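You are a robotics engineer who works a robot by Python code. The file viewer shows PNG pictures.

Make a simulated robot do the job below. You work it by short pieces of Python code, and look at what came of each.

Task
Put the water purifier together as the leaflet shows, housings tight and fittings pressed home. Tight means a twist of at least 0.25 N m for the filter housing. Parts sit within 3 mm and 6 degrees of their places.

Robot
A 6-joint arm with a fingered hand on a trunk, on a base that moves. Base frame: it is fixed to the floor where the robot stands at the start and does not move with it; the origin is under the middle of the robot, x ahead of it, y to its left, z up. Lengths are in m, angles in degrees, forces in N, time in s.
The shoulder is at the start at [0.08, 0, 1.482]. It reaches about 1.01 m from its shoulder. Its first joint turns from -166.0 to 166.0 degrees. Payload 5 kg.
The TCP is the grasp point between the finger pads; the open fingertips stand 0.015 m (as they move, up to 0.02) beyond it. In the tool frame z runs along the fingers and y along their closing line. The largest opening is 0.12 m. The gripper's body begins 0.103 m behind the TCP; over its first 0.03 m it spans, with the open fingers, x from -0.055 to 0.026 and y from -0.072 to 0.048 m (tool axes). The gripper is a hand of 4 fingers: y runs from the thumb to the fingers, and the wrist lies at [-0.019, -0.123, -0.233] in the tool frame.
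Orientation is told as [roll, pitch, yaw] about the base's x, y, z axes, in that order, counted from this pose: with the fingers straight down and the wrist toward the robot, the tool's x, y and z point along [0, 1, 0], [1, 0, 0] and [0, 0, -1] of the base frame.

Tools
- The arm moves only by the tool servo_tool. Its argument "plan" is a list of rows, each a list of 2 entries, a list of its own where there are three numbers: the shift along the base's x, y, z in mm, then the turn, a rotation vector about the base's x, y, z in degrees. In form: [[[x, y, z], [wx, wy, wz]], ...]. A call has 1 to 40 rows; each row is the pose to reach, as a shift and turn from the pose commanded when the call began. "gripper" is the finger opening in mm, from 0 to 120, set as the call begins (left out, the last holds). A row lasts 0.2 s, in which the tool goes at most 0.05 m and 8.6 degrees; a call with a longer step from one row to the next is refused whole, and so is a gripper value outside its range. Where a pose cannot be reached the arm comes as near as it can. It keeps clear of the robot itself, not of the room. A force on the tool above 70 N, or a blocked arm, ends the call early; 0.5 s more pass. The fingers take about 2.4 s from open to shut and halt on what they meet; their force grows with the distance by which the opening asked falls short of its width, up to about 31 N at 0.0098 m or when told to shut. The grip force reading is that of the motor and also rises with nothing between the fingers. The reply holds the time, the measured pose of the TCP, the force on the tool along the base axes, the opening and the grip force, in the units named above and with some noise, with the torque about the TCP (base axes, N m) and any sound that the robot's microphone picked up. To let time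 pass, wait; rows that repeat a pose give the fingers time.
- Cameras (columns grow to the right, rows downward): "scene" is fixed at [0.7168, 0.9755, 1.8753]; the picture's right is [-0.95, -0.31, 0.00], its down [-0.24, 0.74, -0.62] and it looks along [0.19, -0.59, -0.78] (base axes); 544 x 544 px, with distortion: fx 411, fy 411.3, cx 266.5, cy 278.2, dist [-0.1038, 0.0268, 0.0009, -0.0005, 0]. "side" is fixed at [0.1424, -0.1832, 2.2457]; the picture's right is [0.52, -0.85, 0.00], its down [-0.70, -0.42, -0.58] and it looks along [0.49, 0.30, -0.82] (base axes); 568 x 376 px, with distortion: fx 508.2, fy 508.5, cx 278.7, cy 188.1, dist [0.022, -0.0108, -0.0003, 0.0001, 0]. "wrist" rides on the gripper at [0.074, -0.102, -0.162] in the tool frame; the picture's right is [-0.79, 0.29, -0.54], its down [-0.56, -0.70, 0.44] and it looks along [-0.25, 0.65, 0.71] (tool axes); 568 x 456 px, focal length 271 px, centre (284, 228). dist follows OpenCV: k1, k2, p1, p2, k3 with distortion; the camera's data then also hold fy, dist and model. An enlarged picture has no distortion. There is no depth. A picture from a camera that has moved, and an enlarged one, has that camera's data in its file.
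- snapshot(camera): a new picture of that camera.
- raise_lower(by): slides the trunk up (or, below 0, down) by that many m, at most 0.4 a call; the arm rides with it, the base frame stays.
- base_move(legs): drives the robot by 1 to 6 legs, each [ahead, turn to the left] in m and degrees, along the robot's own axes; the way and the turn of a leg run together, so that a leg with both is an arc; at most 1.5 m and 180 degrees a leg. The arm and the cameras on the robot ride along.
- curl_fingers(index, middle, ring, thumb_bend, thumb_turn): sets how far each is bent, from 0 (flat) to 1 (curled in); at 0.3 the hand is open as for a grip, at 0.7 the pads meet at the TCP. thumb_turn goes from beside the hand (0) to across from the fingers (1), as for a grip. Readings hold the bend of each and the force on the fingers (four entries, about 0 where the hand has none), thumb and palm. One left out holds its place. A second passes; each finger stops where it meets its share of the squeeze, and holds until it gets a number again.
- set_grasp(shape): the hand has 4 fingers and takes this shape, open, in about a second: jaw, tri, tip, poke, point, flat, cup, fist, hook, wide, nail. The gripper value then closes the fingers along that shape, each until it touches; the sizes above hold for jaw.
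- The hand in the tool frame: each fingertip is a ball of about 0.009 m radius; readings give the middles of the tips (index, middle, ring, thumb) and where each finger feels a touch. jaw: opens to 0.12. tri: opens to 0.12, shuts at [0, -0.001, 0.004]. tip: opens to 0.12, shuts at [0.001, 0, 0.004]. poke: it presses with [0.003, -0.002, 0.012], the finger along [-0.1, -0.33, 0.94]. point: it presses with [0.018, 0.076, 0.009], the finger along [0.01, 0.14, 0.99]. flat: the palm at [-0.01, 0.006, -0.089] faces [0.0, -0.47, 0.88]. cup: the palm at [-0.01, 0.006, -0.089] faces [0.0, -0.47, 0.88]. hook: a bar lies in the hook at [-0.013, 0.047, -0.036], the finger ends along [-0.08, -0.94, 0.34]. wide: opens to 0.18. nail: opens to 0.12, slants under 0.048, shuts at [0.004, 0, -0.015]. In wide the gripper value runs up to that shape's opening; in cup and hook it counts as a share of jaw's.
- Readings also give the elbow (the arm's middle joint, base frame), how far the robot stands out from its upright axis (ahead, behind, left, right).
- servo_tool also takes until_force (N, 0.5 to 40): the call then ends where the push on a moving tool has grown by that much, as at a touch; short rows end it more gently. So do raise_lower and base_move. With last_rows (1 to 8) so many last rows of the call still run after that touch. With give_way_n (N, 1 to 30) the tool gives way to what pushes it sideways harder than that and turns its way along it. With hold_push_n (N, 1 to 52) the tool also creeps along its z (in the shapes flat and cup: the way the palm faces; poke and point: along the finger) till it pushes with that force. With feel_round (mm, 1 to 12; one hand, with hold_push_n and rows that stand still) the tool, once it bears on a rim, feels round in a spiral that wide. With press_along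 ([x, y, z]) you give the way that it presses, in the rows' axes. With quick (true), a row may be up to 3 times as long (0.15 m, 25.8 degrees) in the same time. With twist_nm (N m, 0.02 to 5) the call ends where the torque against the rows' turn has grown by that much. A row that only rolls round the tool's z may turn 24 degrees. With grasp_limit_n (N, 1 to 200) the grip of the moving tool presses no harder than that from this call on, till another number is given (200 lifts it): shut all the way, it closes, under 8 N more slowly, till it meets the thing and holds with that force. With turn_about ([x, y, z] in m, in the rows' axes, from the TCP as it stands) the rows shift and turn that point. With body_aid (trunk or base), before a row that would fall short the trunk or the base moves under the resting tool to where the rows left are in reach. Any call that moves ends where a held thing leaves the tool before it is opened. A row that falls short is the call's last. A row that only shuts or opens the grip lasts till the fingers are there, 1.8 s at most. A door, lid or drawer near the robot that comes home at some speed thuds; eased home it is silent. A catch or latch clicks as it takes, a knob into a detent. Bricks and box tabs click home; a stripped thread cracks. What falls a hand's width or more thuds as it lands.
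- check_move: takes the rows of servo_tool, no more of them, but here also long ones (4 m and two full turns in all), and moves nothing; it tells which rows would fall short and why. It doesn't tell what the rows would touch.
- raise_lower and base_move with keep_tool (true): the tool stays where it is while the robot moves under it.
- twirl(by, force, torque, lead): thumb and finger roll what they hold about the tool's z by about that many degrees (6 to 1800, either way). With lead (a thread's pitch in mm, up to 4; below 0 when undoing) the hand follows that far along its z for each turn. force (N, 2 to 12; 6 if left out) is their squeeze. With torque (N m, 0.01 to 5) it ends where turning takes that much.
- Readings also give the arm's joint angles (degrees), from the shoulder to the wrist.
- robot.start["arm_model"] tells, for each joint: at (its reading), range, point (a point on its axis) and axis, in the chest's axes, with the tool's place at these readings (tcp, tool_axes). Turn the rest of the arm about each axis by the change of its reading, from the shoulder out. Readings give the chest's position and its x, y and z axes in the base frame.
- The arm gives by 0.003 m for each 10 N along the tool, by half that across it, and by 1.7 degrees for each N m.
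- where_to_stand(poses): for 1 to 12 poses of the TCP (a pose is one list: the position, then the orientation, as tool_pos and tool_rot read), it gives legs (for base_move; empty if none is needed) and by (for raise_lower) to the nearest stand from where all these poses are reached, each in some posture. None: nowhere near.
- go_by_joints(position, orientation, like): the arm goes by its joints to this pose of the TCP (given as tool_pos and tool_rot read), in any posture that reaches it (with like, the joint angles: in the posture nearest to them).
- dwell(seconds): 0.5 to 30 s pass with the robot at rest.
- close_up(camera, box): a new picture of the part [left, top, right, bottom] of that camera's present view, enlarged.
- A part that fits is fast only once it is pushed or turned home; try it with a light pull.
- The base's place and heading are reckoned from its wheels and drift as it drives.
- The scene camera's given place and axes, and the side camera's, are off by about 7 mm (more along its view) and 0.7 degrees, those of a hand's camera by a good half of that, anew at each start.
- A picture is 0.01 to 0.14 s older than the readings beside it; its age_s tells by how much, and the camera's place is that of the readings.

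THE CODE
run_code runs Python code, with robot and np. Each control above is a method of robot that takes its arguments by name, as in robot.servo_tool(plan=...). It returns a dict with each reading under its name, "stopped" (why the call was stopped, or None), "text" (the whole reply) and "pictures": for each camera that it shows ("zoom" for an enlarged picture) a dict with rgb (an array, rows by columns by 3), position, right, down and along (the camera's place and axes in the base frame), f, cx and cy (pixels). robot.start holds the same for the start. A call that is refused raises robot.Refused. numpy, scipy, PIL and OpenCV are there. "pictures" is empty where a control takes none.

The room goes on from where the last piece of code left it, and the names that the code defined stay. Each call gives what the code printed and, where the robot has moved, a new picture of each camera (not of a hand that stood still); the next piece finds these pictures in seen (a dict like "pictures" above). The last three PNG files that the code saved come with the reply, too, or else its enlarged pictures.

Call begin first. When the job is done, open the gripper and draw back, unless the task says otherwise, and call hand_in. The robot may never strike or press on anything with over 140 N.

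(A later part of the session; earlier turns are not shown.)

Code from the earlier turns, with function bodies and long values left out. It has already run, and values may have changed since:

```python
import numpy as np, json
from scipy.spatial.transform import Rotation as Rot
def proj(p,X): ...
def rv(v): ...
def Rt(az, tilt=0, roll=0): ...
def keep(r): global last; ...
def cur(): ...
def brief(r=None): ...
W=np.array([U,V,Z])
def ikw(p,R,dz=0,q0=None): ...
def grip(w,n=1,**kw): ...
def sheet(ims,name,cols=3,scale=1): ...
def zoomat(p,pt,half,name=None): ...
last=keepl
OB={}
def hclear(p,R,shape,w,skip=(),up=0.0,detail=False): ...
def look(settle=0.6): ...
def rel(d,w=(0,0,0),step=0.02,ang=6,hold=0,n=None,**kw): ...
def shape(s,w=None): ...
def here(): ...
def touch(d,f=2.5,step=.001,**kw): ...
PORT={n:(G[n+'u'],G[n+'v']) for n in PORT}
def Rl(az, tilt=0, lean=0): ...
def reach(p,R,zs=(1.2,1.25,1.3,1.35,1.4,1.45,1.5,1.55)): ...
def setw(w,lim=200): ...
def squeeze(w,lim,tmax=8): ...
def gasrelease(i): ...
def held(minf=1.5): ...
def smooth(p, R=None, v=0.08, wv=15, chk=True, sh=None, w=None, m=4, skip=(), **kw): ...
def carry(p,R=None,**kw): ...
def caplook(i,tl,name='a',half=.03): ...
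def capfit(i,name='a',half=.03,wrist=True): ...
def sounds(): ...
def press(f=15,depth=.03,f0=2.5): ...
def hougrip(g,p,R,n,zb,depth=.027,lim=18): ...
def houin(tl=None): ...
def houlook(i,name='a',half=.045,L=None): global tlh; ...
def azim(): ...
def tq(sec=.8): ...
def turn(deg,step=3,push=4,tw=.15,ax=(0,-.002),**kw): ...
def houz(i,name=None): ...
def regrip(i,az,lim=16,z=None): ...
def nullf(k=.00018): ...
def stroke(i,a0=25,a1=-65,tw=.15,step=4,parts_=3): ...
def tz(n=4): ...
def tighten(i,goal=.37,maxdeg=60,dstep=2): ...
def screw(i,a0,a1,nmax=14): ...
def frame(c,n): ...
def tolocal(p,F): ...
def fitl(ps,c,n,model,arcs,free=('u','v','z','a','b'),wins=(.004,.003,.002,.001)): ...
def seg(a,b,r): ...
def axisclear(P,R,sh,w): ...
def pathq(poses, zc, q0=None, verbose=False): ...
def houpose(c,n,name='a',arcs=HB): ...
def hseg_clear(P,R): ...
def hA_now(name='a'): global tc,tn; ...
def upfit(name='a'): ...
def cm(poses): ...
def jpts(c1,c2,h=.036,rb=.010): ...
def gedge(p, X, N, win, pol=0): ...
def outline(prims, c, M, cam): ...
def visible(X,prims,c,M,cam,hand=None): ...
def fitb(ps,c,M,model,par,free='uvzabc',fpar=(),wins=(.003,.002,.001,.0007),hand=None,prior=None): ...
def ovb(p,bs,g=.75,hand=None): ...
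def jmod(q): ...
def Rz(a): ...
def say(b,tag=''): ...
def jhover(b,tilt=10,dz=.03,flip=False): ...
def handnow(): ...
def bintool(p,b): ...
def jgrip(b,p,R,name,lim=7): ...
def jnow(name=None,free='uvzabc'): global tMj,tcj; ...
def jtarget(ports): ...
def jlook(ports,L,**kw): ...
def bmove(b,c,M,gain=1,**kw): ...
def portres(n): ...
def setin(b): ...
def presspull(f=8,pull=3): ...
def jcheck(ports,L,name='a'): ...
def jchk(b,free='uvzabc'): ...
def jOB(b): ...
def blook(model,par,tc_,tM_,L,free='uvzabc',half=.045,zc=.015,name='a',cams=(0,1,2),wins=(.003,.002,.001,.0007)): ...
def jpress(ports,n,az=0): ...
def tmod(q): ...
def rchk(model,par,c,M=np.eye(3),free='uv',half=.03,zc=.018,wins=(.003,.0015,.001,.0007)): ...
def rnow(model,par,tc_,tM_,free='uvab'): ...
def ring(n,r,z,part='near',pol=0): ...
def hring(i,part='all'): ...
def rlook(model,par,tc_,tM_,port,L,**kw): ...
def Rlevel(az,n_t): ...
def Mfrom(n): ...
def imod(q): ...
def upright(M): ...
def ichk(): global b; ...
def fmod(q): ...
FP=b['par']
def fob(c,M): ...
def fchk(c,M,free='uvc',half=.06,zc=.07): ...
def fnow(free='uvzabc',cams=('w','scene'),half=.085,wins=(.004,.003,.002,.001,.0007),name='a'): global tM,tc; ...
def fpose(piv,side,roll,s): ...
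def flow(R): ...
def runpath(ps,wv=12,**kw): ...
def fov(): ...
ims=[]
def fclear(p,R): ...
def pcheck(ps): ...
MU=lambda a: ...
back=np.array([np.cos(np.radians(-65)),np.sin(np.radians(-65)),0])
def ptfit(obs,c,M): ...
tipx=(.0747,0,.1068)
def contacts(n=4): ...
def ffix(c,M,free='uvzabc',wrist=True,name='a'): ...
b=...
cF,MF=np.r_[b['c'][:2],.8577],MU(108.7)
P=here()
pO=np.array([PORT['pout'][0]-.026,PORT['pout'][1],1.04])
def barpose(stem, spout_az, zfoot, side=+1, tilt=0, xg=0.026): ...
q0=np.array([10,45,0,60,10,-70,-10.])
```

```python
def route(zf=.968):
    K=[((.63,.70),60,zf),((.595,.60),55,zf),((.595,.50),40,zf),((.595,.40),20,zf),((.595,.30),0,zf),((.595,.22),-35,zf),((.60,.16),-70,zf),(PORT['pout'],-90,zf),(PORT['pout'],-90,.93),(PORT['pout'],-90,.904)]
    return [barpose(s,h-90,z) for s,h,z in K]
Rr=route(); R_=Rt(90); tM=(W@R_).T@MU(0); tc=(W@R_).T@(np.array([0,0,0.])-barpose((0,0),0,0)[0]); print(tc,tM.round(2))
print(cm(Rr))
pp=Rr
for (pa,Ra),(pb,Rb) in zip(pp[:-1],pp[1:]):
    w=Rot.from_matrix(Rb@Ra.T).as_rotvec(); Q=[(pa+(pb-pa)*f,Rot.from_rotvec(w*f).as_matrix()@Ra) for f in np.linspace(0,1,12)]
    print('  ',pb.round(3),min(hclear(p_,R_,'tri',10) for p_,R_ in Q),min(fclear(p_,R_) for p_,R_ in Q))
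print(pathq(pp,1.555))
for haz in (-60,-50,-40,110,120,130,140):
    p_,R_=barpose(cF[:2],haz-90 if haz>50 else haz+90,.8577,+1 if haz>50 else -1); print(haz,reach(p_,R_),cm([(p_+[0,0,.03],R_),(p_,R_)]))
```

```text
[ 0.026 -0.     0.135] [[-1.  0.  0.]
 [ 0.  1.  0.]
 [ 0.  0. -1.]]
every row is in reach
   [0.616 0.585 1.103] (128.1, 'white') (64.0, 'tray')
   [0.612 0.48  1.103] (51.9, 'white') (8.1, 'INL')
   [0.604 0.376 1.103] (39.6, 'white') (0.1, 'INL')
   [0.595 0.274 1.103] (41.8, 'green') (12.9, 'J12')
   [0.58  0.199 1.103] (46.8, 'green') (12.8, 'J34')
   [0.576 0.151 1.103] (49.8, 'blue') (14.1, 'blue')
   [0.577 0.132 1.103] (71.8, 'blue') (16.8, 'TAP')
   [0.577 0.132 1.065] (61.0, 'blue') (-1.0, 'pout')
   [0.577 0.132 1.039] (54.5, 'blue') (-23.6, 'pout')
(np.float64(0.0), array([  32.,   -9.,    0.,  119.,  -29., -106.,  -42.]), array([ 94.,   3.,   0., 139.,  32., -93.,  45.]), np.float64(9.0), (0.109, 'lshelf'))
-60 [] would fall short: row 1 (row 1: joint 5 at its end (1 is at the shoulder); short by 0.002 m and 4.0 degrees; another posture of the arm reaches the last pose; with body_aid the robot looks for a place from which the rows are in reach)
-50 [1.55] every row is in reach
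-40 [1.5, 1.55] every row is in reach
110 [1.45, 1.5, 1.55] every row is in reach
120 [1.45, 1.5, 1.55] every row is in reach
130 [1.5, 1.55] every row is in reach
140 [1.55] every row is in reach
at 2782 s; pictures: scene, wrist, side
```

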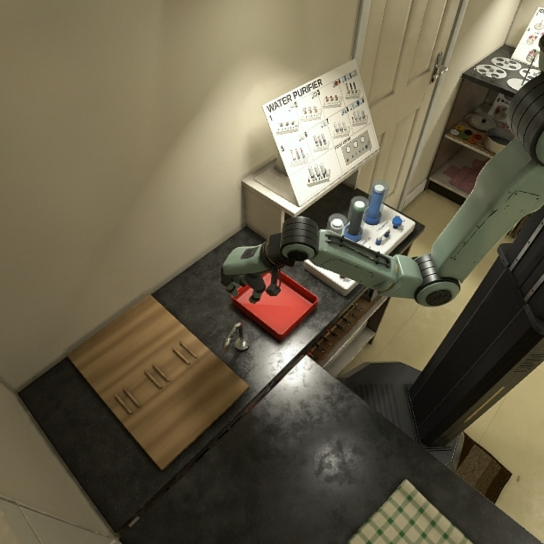

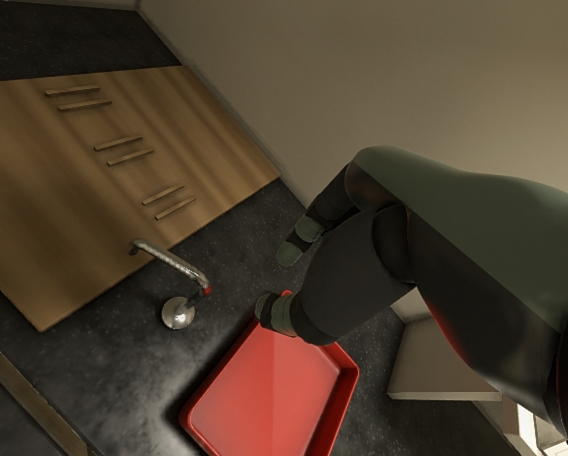

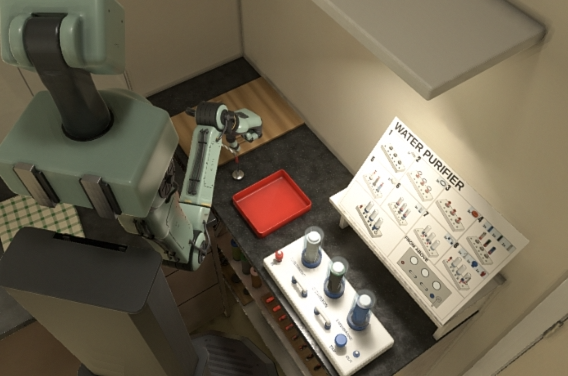

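```python
shape('tri'); setw(22); print(np.array(last['fingertips'])*1000)
def barpose(stem,spout_az,zfoot,side=+1,xg=.030,dep=.002,ln=4):
    R=Rl(spout_az+90*side,0,ln*side); a=np.radians(spout_az); bar=np.array([stem[0]+xg*np.cos(a),stem[1]+xg*np.sin(a),zfoot+.1300+.002]); return bar-(W@R)@np.array([0,0,.0045-dep]),R
Pg,Rg=barpose(cF[:2],108.7,.8577,-1); print(Pg,hclear(Pg,Rg,'tri',22,up=.04,detail=True))
smooth(Pg+[0,0,.045],Rg,v=.05,sh='tri',w=22,m=5)
smooth(Pg+[0,0,.012],Rg,v=.03,sh='tri',w=22,m=3,until_force=2); brief()
b=ffix(cF-[0,0,.001],MF,'uvzc'); tc,tM=setin(b)
def barinfo():
    for x in (.019,.030,.041): print('  bar',x,((tc+tM@[x,0,FP['H']-(.0009 if x<.02 else 0)])*1000).round(1))
barinfo()
bw=fitb(b['ps'][2:],b['c'],b['M'],fmod,FP,'uvzc',hand=b['hd']); say(bw)
```

```text
[[ 11.2  18.5   5.2]
 [-11.1  20.    5.1]
 [-33.   -8.2 -64.5]
 [ -0.4 -20.2   3.9]]
[0.6364 0.858  0.9922] [('fau', 4.8), ('board', 111.9), ('top', 120.3)]
t 2792.5 uvz [0.6377 0.8583 1.0042] rot [4.0, -0.2, -7.1] F [0.3, 0.4, 0.5] T [0.04, 0.03, 0.03] w 0.0199 g 0.1 ff [0.0, 0.0, 0.1, 0.1, 0.0, 0.0] stop None
 c [0.6469 0.8291 0.8542] yaw 108.7 up tilt [0. 0.] err 0.22 348
  bar 0.019 [-11.7   0.2  17.4]
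  bar 0.03 [-0.6  0.1 17.3]
  bar 0.041 [10.3  0.1 18.1]
 c [0.6468 0.8294 0.8577] yaw 110.1 up tilt [0. 0.] err 0.16 130
at 2793 s; pictures: scene, wrist, side, a.png
```

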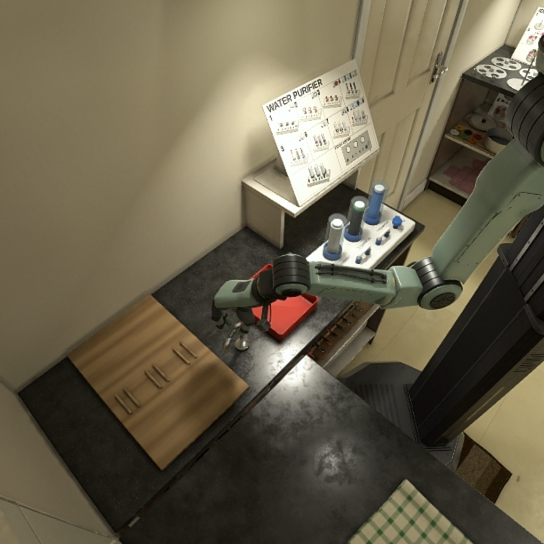

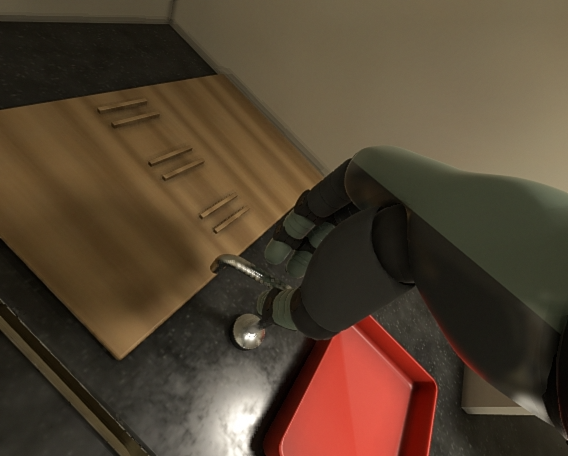

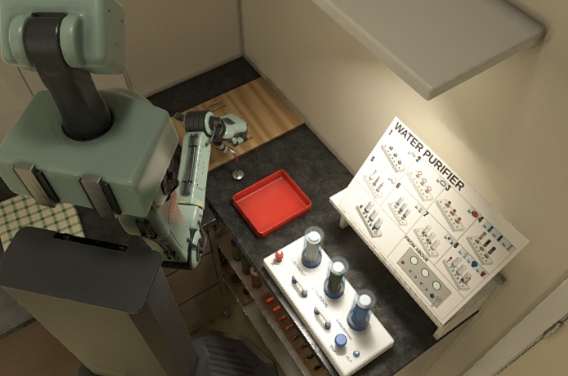

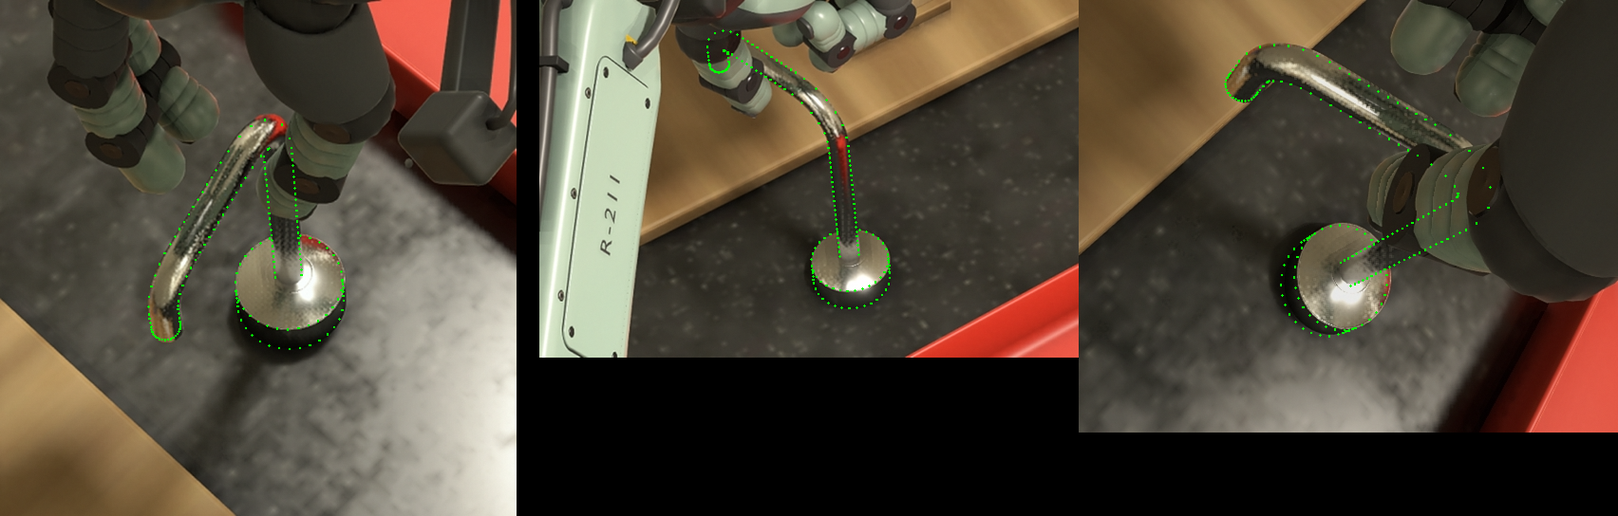

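```python
rel([0,0,-.0125],step=.002,until_force=2); setw(12,3); brief()
squeeze(0,3); contacts(5)
b=ffix(b['c'],MF,'uvzabc'); tc,tM=setin(b); barinfo()
```

```text
t 2796.2 uvz [0.6373 0.8595 0.9919] rot [4.1, -0.2, -7.1] F [0.4, 0.1, 0.4] T [0.03, 0.03, 0.02] w 0.013 g 0.1 ff [0.0, 0.1, 0.1, 0.0, 0.1, 0.0] stop None
t 2798.1 uvz [0.6373 0.8595 0.9918] rot [4.0, -0.2, -7.1] F [0.5, 0.5, 0.2] T [0.03, 0.02, -0.02] w 0.0077 g 3.7 ff [1.1, 1.8, 0.0, 0.0, 2.9, 0.1] stop None
[[12.2, 12.3, 4.7], [0.4, -14.5, 3.0]]
F [-0.08 -0.22 -0.01] w 0.0077 ff [1.1 1.8 0.  0.  2.9 0. ] tips [[12.2, 12.3, 4.7], [-11.0, 10.9, 5.4], [0.4, -14.5, 3.0]] touch [[12.2, 3.7, 3.8], [-11.0, 4.0, 3.0], [-0.3, -6.0, 2.9]]
 c [0.6461 0.8282 0.854 ] yaw 107.2 up tilt [-0.8  0.9] err 0.27 304
  bar 0.019 [-10.1  -2.1   5.5]
  bar 0.03 [ 0.9 -1.8  5.6]
  bar 0.041 [11.9 -1.6  6.6]
at 2801 s; pictures: scene, wrist, side, a.png
```

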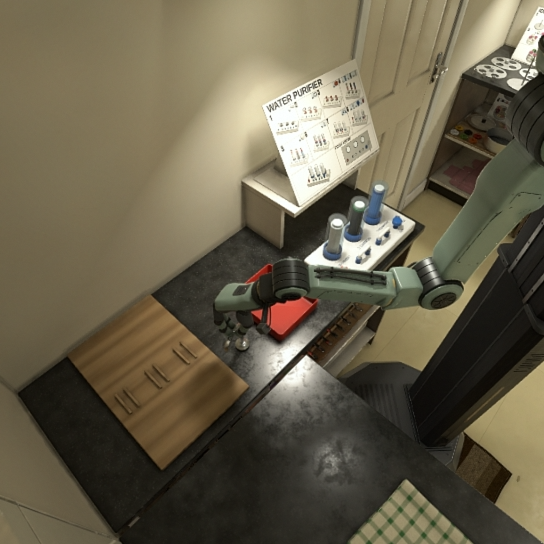

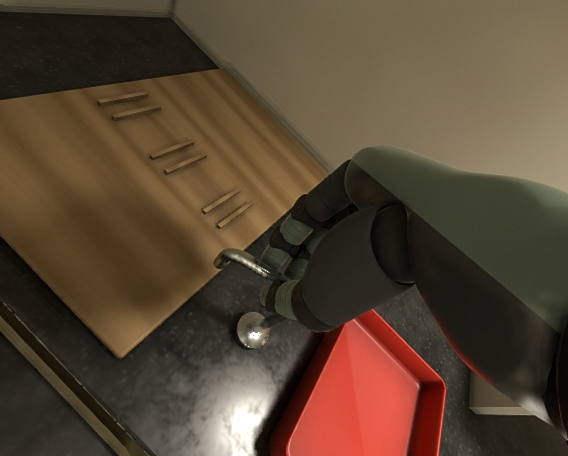

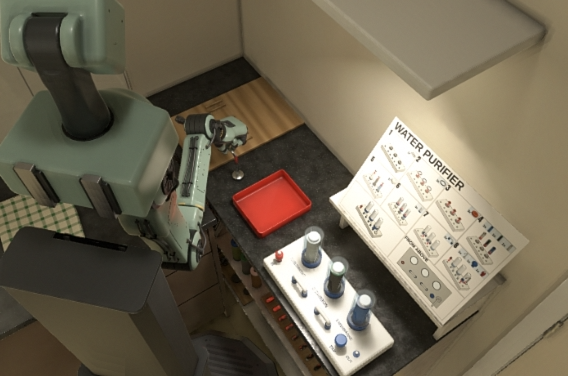

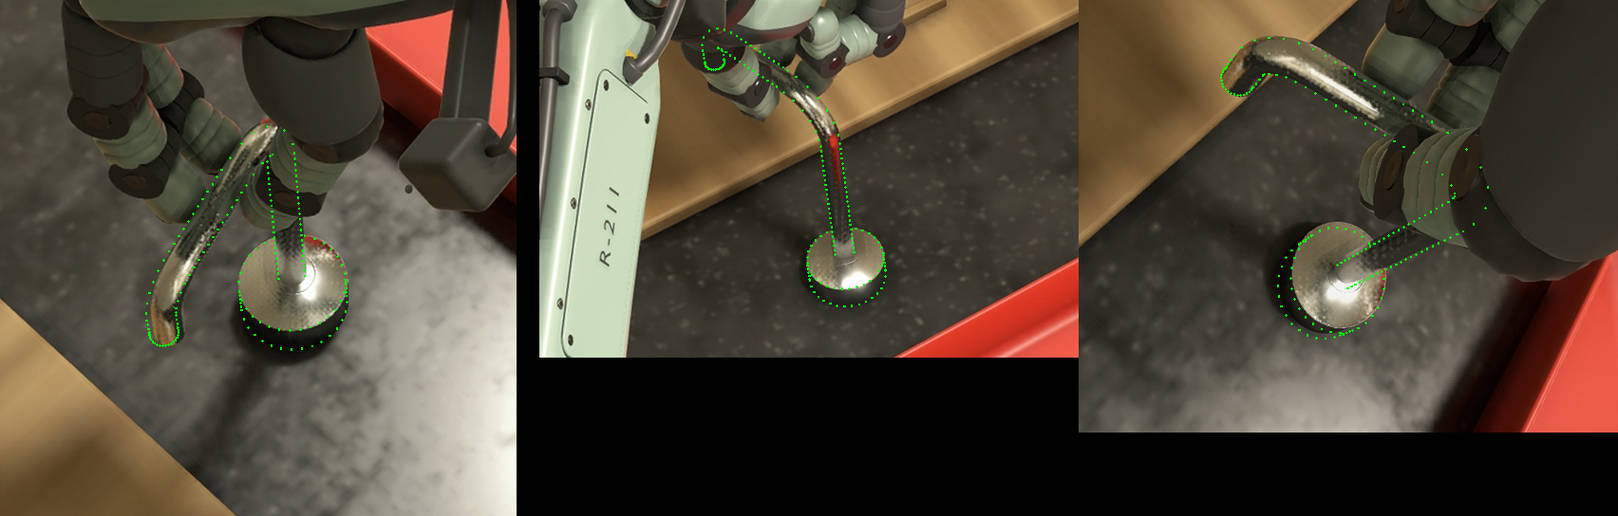

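```python
def ftrack(show=True):
    global tcw,tMw
    p=look(); hd=handnow(); Rw=W@p['R']; c0=p['P']+Rw@tcw; z=zoomat(p,c0+Rw@tMw@[.015,0,.06],.065)
    b=fitb([z],c0,Rw@tMw,fmod,FP,'uvzabc',hand=hd,wins=(.004,.003,.002,.001,.0007)); tcw,tMw=bintool(p,b)
    px=lambda x:proj(p,(b['c']+b['M']@np.array(x))@W)[0].round(1)
    print('t',last['clock'],'foot px',px((0,0,.0143)),'tip px',px(tipx),'foot tool',(tcw*1000).round(1),'tilt',np.degrees(b['M'][:2,2]).round(1),'yaw',round(np.degrees(np.arctan2(b['M'][1,0],b['M'][0,0])),1),'ff',last['finger forces'],'w',last['width'],'err',round(b['err'],2))
    if show: ims.append(ovb(z,[b],1,hand=None))
    return b
tcw,tMw=tc-[0,0,.0035],tM; ims=[]
ftrack(); squeeze(0,6.5); contacts(2); ftrack()
rel([0,0,.004],step=.001); contacts(2); ftrack()
keep(robot.dwell(seconds=5)); contacts(2); ftrack()
sheet(ims,'a',2,1.0)
```

```text
t 2801.9 foot px [253.6 329.4] tip px [218.9 263.1] foot tool [-38.1  -1.6 128.3] tilt [-0.9 -0.2] yaw 109.3 ff [1.5, 1.7, 0.1, 0.1, 3.2, 0.1] w 0.0077 err 0.12
t 2803.0 uvz [0.6374 0.8595 0.9921] rot [4.0, -0.3, -7.1] F [0.8, -0.2, -0.2] T [-0.01, 0.03, 0.01] w 0.0054 g 6.6 ff [2.9, 2.8, 0.1, 0.0, 5.8, 0.0] stop None
[[10.6, 10.3, 5.2], [0.5, -13.1, 3.5]]
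F [ 0.05 -0.14  0.22] w 0.0068 ff [2.9 3.  0.  0.  5.8 0. ] tips [[10.6, 10.3, 5.2], [-11.3, 11.1, 4.4], [-0.7, -14.0, 3.0]] touch [[11.3, 4.0, 4.2], [-11.3, 4.4, 2.8], [0.2, -6.1, 3.4]]
t 2804.6 foot px [253.6 329.6] tip px [219.5 262.9] foot tool [-38.2  -1.8 128.5] tilt [-0.8 -0.3] yaw 108.9 ff [2.7, 2.8, 0.0, 0.0, 5.9, 0.1] w 0.0068 err 0.13
F [-0.1   0.33 -0.74] w 0.0061 ff [2.5 3.4 0.  0.  5.7 0. ] tips [[10.6, 10.3, 5.2], [-10.7, 11.0, 4.6], [-1.3, -13.2, 2.8]] touch [[11.3, 3.8, 4.1], [-11.4, 4.0, 3.9], [0.0, -6.2, 3.3]]
t 2807.2 foot px [250.5 329. ] tip px [218.7 263.4] foot tool [-34.7  -2.5 129.7] tilt [ 0.2 -1.7] yaw 110.2 ff [2.5, 3.4, 0.0, 0.0, 5.8, 0.0] w 0.0061 err 0.11
F [-0.11  0.13 -0.7 ] w 0.0055 ff [2.8 3.2 0.  0.  5.8 0. ] tips [[10.6, 10.3, 5.2], [-10.7, 11.0, 4.6], [0.2, -14.3, 2.3]] touch [[10.7, 4.2, 3.8], [-10.8, 3.9, 4.1], [0.2, -6.0, 3.0]]
t 2813.8 foot px [250.5 328.5] tip px [218.8 262.9] foot tool [-34.5  -1.9 129.8] tilt [-0.1 -1.9] yaw 109.8 ff [2.9, 3.1, 0.0, 0.1, 5.9, 0.0] w 0.0055 err 0.12
at 2814 s; pictures: scene, wrist, side, a.png
```

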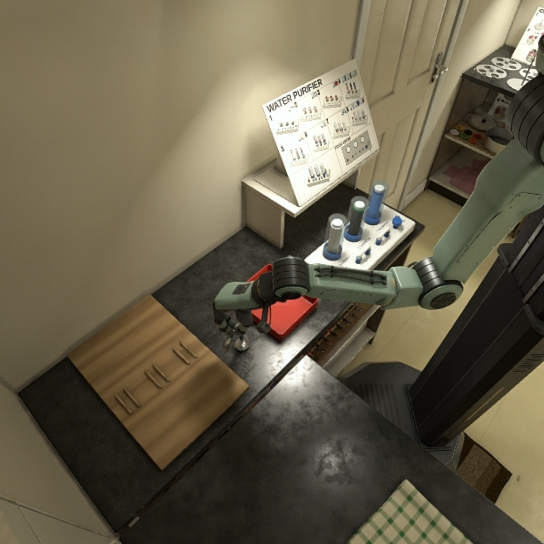

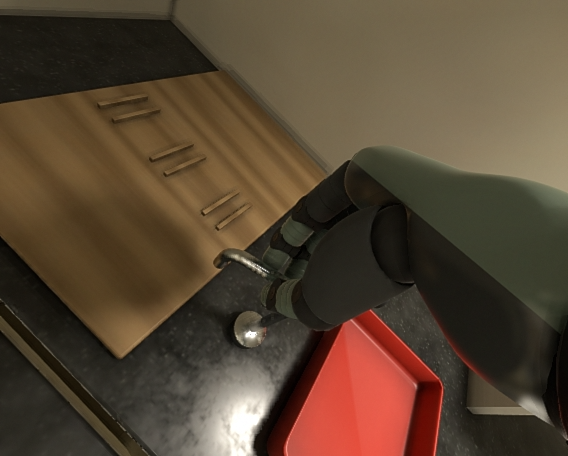

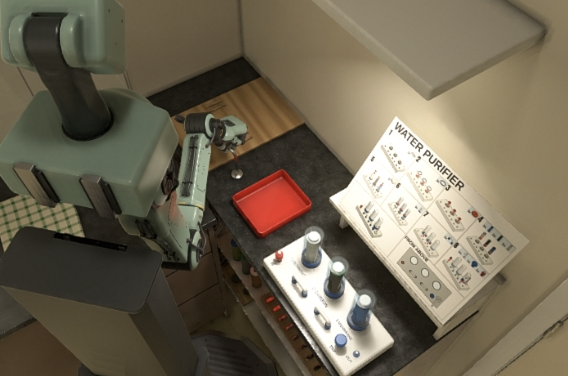

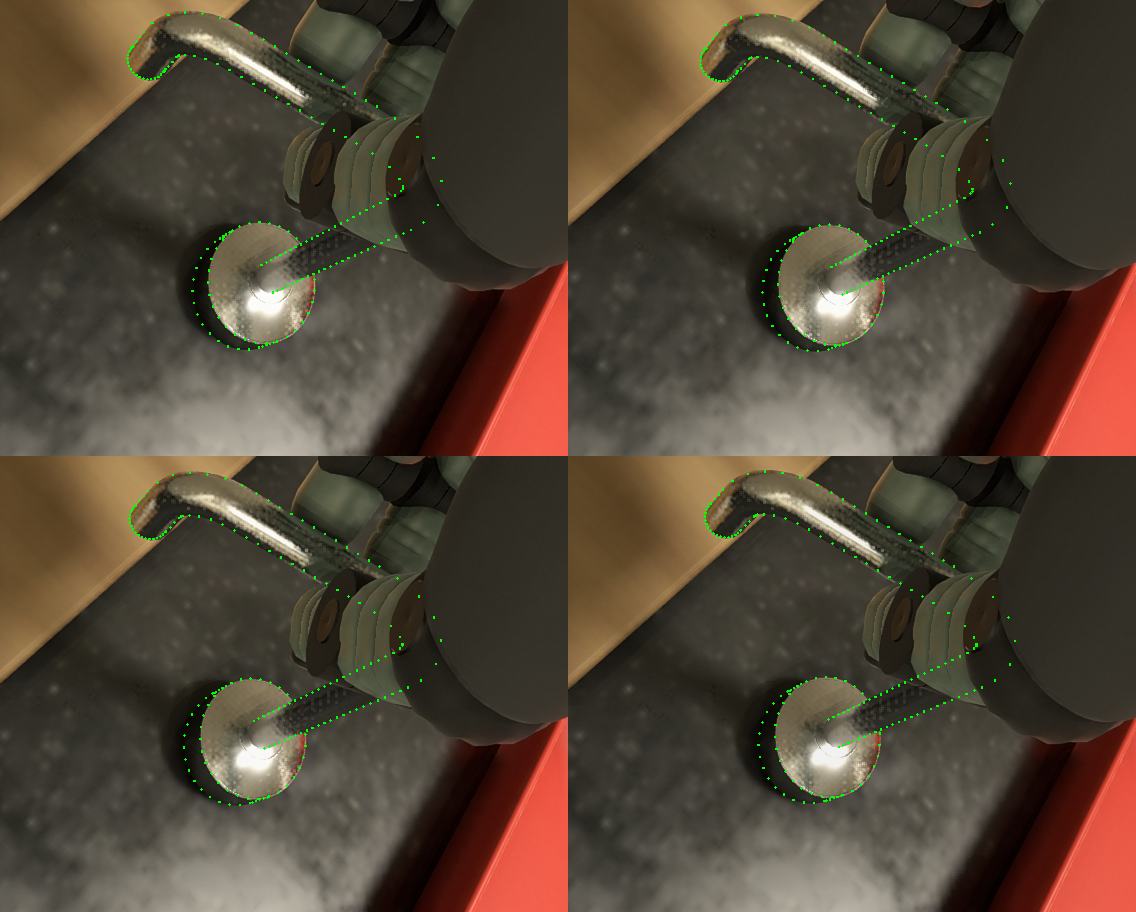

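```python
OB.pop('fau',None); ims=[]
P,R_=here(),cur()[1]; st=P+(W@R_)@tcw
def about(P,R_,pt,deg):
    return pt+MU(deg)@(P-pt),rv([0,0,deg])@R_
for a in (-22,-44,-66):
    runpath([about(P,R_,st,a+14),about(P,R_,st,a+7),about(P,R_,st,a)],wv=12); contacts(1); bb=ftrack()
print(bb['c'],last['joint angles'])
sheet(ims,'a',3,.9)
```

```text
F [ 0.24 -0.31 -0.83] w 0.0055 ff [2.7 3.1 0.1 0.1 5.8 0.1] tips [[10.6, 10.3, 5.2], [-10.7, 11.0, 4.6], [0.2, -14.3, 2.3]] touch [[11.1, 3.7, 3.7], [-11.7, 4.2, 3.6], [0.2, -5.9, 4.1]]
t 2817.5 foot px [250.4 328.3] tip px [217.5 262.1] foot tool [-34.   -2.2 128.9] tilt [-0.8 -1.2] yaw 87.8 ff [2.9, 3.1, 0.0, 0.0, 5.8, 0.0] w 0.0055 err 0.18
F [ 0.09  0.57 -0.45] w 0.0055 ff [2.8 3.1 0.1 0.1 5.8 0. ] tips [[10.6, 10.3, 5.2], [-10.7, 11.0, 4.6], [0.2, -14.3, 2.3]] touch [[10.7, 4.6, 3.9], [-10.8, 4.0, 4.2], [0.8, -6.8, 4.4]]
t 2821.2 foot px [250.1 328.6] tip px [218.7 262.9] foot tool [-34.6  -1.9 131.1] tilt [-1.2 -1.5] yaw 65.5 ff [2.8, 3.1, 0.1, 0.0, 5.8, 0.0] w 0.0055 err 0.12
F [-0.4  -0.12 -0.72] w 0.0062 ff [2.8 3.  0.  0.1 5.9 0. ] tips [[11.1, 10.6, 4.0], [-10.7, 11.0, 4.6], [0.1, -13.5, 4.4]] touch [[10.3, 2.5, 4.7], [-12.2, 4.2, 3.4], [0.3, -6.2, 3.2]]
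t 2825.1 foot px [248.6 323.1] tip px [218.7 261.9] foot tool [-30.2   3.3 131.5] tilt [-4.5 -0.6] yaw 45.2 ff [2.8, 3.1, 0.0, 0.0, 5.8, 0.0] w 0.0063 err 0.12
[0.6499 0.8323 0.8635] [-13.6, 21.5, 0.0, 81.1, -38.5, -106.4, 97.4]
at 2825 s; pictures: scene, wrist, side, a.png
```

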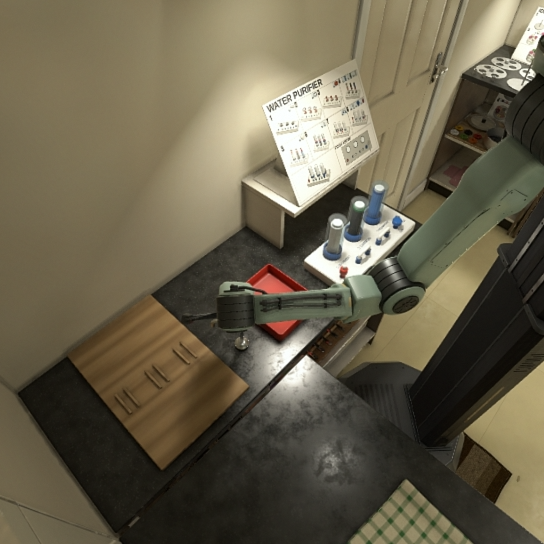

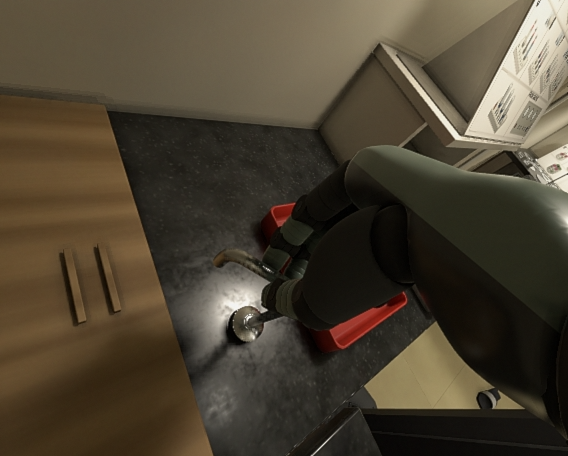

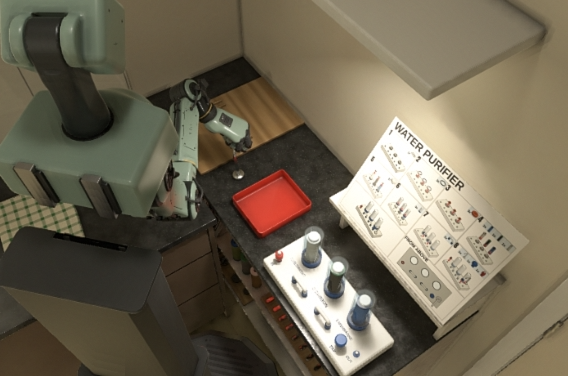

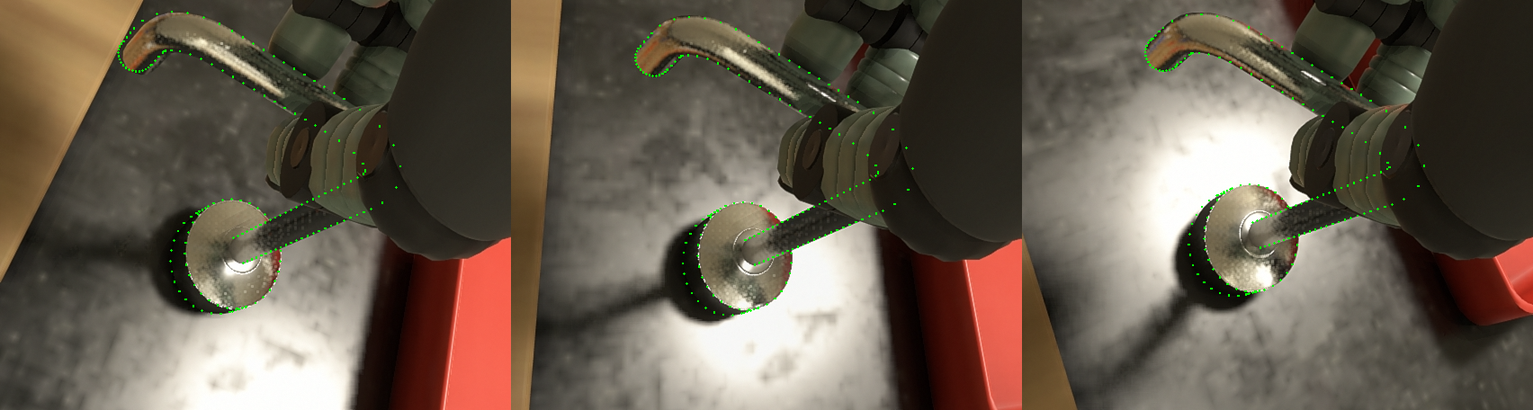

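```python
ims=[]; P=here()
for k in range(6):
    carry(P+([.02,0,0] if k%2==0 else [0,0,0]),v=.02); keep(robot.dwell(seconds=2)); contacts(1); bb=ftrack(k%2==1)
    if np.degrees(np.linalg.norm(bb['M'][:2,2]))>7 or last['finger forces'][4]<5: break
sheet(ims,'a',3,.9)
```

```text
F [-0.12 -0.25 -0.68] w 0.0037 ff [2.7 3.2 0.1 0.  5.9 0. ] tips [[12.4, 12.3, 5.1], [-10.7, 11.0, 4.6], [1.3, -14.2, 3.3]] touch [[12.6, 4.3, 4.6], [-10.7, 3.7, 4.1], [0.6, -5.4, 3.9]]
t 2829.9 foot px [251.8 327.5] tip px [218.6 262.9] foot tool [-36.1   0.3 130.9] tilt [-1.7  0.4] yaw 43.7 ff [3.0, 3.3, 0.1, 0.0, 6.2, 0.0] w 0.0031 err 0.12
F [ 0.11  0.09 -0.78] w 0.0027 ff [2.9 3.2 0.1 0.  6.1 0. ] tips [[10.6, 11.0, 5.5], [-10.7, 11.0, 4.6], [0.1, -13.8, 3.6]] touch [[10.7, 4.2, 5.0], [-10.7, 4.1, 4.3], [0.1, -6.1, 3.6]]
t 2834.8 foot px [249.7 326. ] tip px [218.7 262.1] foot tool [-32.9   0.8 131.5] tilt [-2.9 -0.4] yaw 44.0 ff [3.3, 3.3, 0.0, 0.0, 6.6, 0.0] w 0.0046 err 0.12
F [-0.2   0.22 -1.07] w 0.0053 ff [3.4 3.4 0.1 0.  6.6 0. ] tips [[10.6, 11.0, 5.5], [-12.0, 10.9, 5.0], [0.1, -13.8, 3.6]] touch [[11.3, 4.1, 4.1], [-11.9, 3.8, 4.4], [0.0, -6.7, 3.7]]
t 2839.7 foot px [249.5 326.5] tip px [218.9 262. ] foot tool [-33.    0.3 131.6] tilt [-2.7 -0.7] yaw 43.9 ff [3.4, 3.3, 0.1, 0.1, 6.7, 0.0] w 0.0053 err 0.15
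F [-0.18 -0.44 -0.69] w 0.0053 ff [3.4 3.3 0.  0.  6.5 0.1] tips [[10.6, 11.0, 5.5], [-12.0, 10.9, 5.0], [0.1, -13.8, 3.6]] touch [[11.3, 4.1, 4.4], [-11.9, 3.5, 4.3], [-0.1, -6.3, 4.8]]
t 2844.7 foot px [249.5 326.5] tip px [218.9 262.1] foot tool [-32.9   0.3 131.6] tilt [-2.9 -0.7] yaw 43.9 ff [3.4, 3.2, 0.0, 0.0, 6.5, 0.0] w 0.0053 err 0.15
F [ 0.19 -0.09 -0.56] w 0.0052 ff [3.  3.4 0.1 0.  6.5 0.1] tips [[11.1, 11.3, 4.1], [-11.3, 10.1, 5.6], [-1.2, -14.4, 5.1]] touch [[10.8, 3.7, 3.5], [-11.9, 3.5, 3.7], [-0.4, -6.2, 4.3]]
t 2849.8 foot px [248.9 326.1] tip px [218.2 263.2] foot tool [-32.1   0.2 131.7] tilt [-2.8 -1.1] yaw 45.4 ff [3.2, 3.4, 0.0, 0.0, 6.5, 0.0] w 0.0052 err 0.13
F [ 0.02  0.18 -0.86] w 0.0039 ff [3.3 3.4 0.  0.  6.6 0. ] tips [[11.0, 11.5, 4.6], [-11.3, 10.1, 5.6], [-0.1, -14.8, 4.3]] touch [[11.1, 3.7, 4.0], [-11.0, 3.9, 4.2], [0.0, -6.5, 3.8]]
t 2854.5 foot px [248.9 324.4] tip px [218.4 261.6] foot tool [-31.5   2.3 132.2] tilt [-3.8 -0.4] yaw 44.3 ff [3.4, 3.4, 0.1, 0.0, 6.5, 0.0] w 0.0039 err 0.14
at 2855 s; pictures: scene, wrist, side, a.png
```

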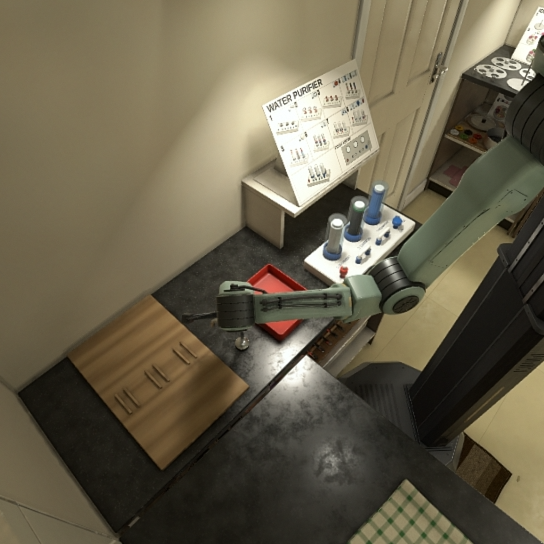

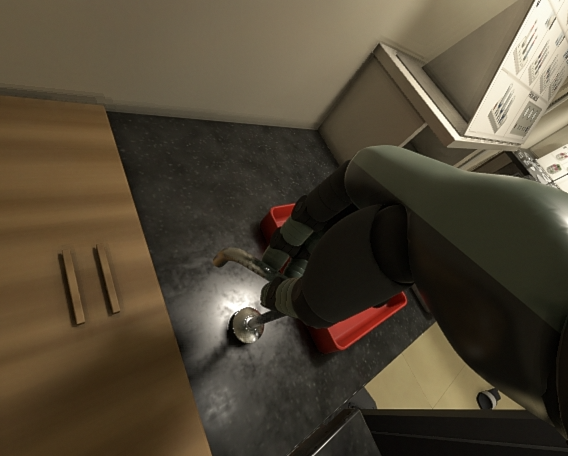

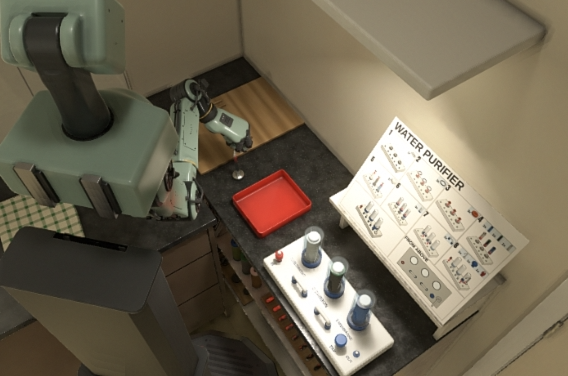

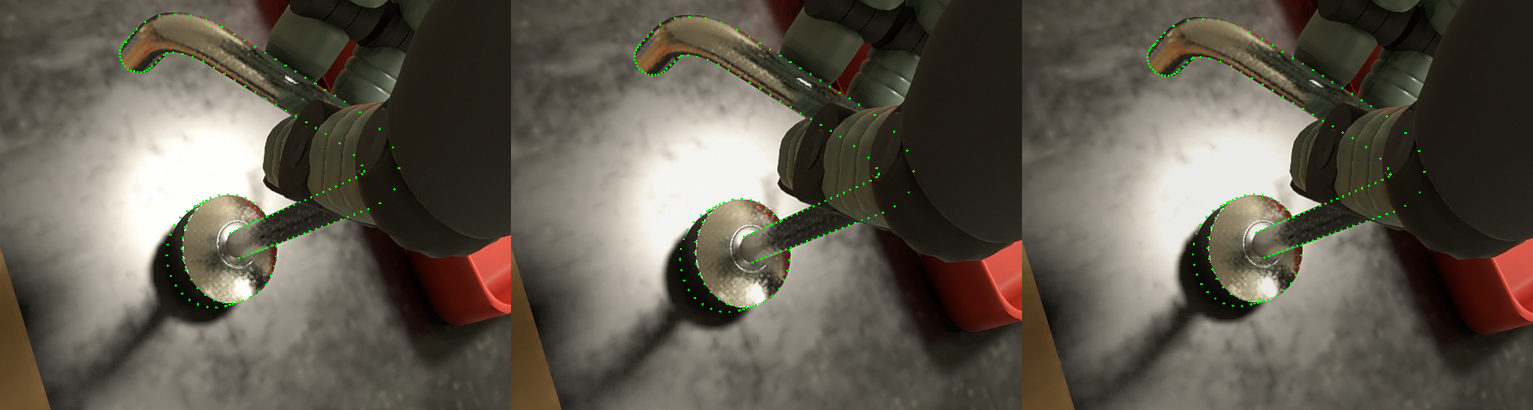

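```python
ims=[]
bb['P']=here(); c_=bb['c'].copy(); 
bmove(bb,[c_[0],c_[1],c_[2]],upright(bb['M'])); held(); bb=ftrack(); print(bb['c'])
touch([0,0,-.008],f=1.3,step=.0006); contacts(2); bb=ftrack(); print(bb['c'],here())
sheet(ims,'a',2,1.1)
```

```text
move [ 8.8  0.9 -1.4] [-0.4  3.8 -0. ]
t 2856.2 foot px [248.6 323.2] tip px [218.6 261.1] foot tool [-30.5   3.4 132. ] tilt [-0.8 -0.2] yaw 44.1 ff [3.4, 3.3, 0.0, 0.0, 6.4, 0.0] w 0.0039 err 0.11
[0.6507 0.8306 0.8643]
F [0.18 0.24 0.63] w 0.0051 ff [3.1 3.4 0.1 0.  6.7 0. ] tips [[11.0, 11.5, 4.6], [-11.3, 10.1, 5.6], [-0.1, -14.8, 4.3]] touch [[11.2, 4.0, 3.6], [-11.0, 3.8, 4.2], [0.5, -5.4, 4.0]]
t 2859.5 foot px [248.4 326.3] tip px [219.1 260.5] foot tool [-31.6  -0.2 131.5] tilt [ 0.5 -0.9] yaw 42.9 ff [3.2, 3.4, 0.0, 0.0, 6.7, 0.0] w 0.0051 err 0.14
[0.6477 0.8335 0.8609] [0.6709 0.8494 0.9932]
at 2860 s; pictures: scene, wrist, side, a.png
```

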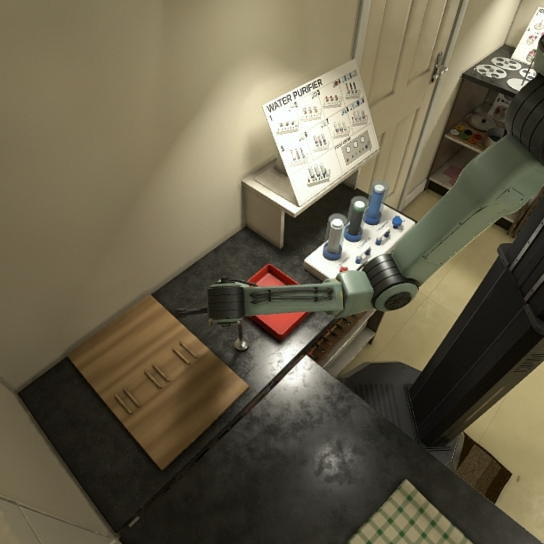

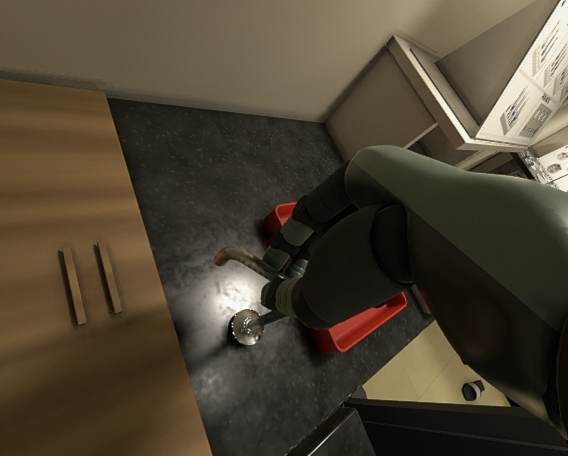

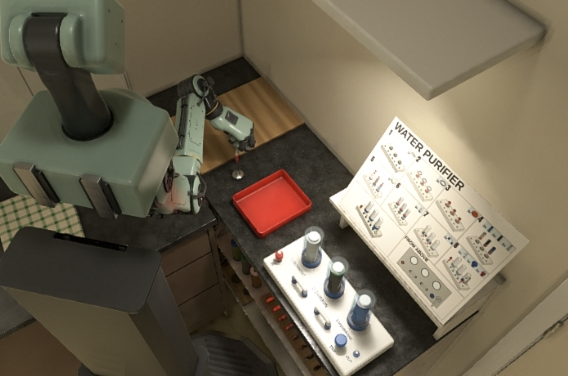

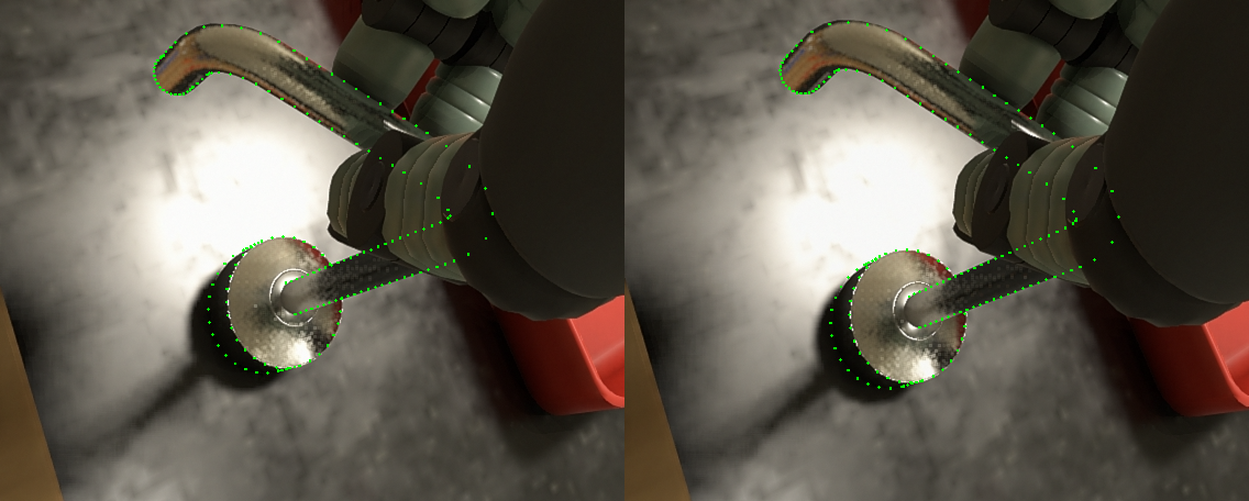

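```python
ims=[]
rel([0,0,.0003]); grip(0,2,grasp_limit_n=2); contacts(1)
grip(12,2,grasp_limit_n=2); contacts(1); bb=ftrack(); setw(22); contacts(2); bb=ftrack(); print(bb['c'])
cF=np.r_[bb['c'][:2],.8577]; ywF=np.degrees(np.arctan2(bb['M'][1,0],bb['M'][0,0])); MF=MU(ywF)
sheet(ims,'a',2,1.1)
```

```text
F [-0.26 -0.23 -0.83] w 0.0049 ff [1.  1.8 0.1 0.  2.7 0. ] tips [[11.5, 12.3, 4.2], [-11.3, 10.1, 5.6], [0.0, -13.9, 4.1]] touch [[9.7, 4.2, 5.3], [-10.6, 3.8, 4.2], [0.0, -6.5, 3.9]]
F [ 0.06  0.11 -0.15] w 0.0105 ff [0.  0.  0.  0.  0.1 0. ] tips [[11.3, 14.9, 4.6], [-11.5, 13.6, 5.7], [0.2, -17.6, 3.5]] touch None
t 2863.5 foot px [247.5 327.7] tip px [215.9 262.6] foot tool [-31.6  -1.7 132.2] tilt [ 0.9 -0.2] yaw 43.1 ff [0.0, 0.0, 0.0, 0.0, 0.0, 0.0] w 0.0105 err 0.14
F [ 0.02  0.16 -0.11] w 0.0196 ff [0. 0. 0. 0. 0. 0.] tips [[11.8, 20.2, 4.4], [-12.0, 19.6, 4.9], [-0.6, -21.1, 4.2]] touch None
t 2869.0 foot px [247.4 328. ] tip px [216.6 264.8] foot tool [-31.6  -1.8 132.5] tilt [-0.2 -0.2] yaw 43.0 ff [0.0, 0.0, 0.0, 0.0, 0.1, 0.0] w 0.0196 err 0.11
[0.6464 0.8347 0.8593]
at 2869 s; pictures: scene, wrist, side, a.png
```

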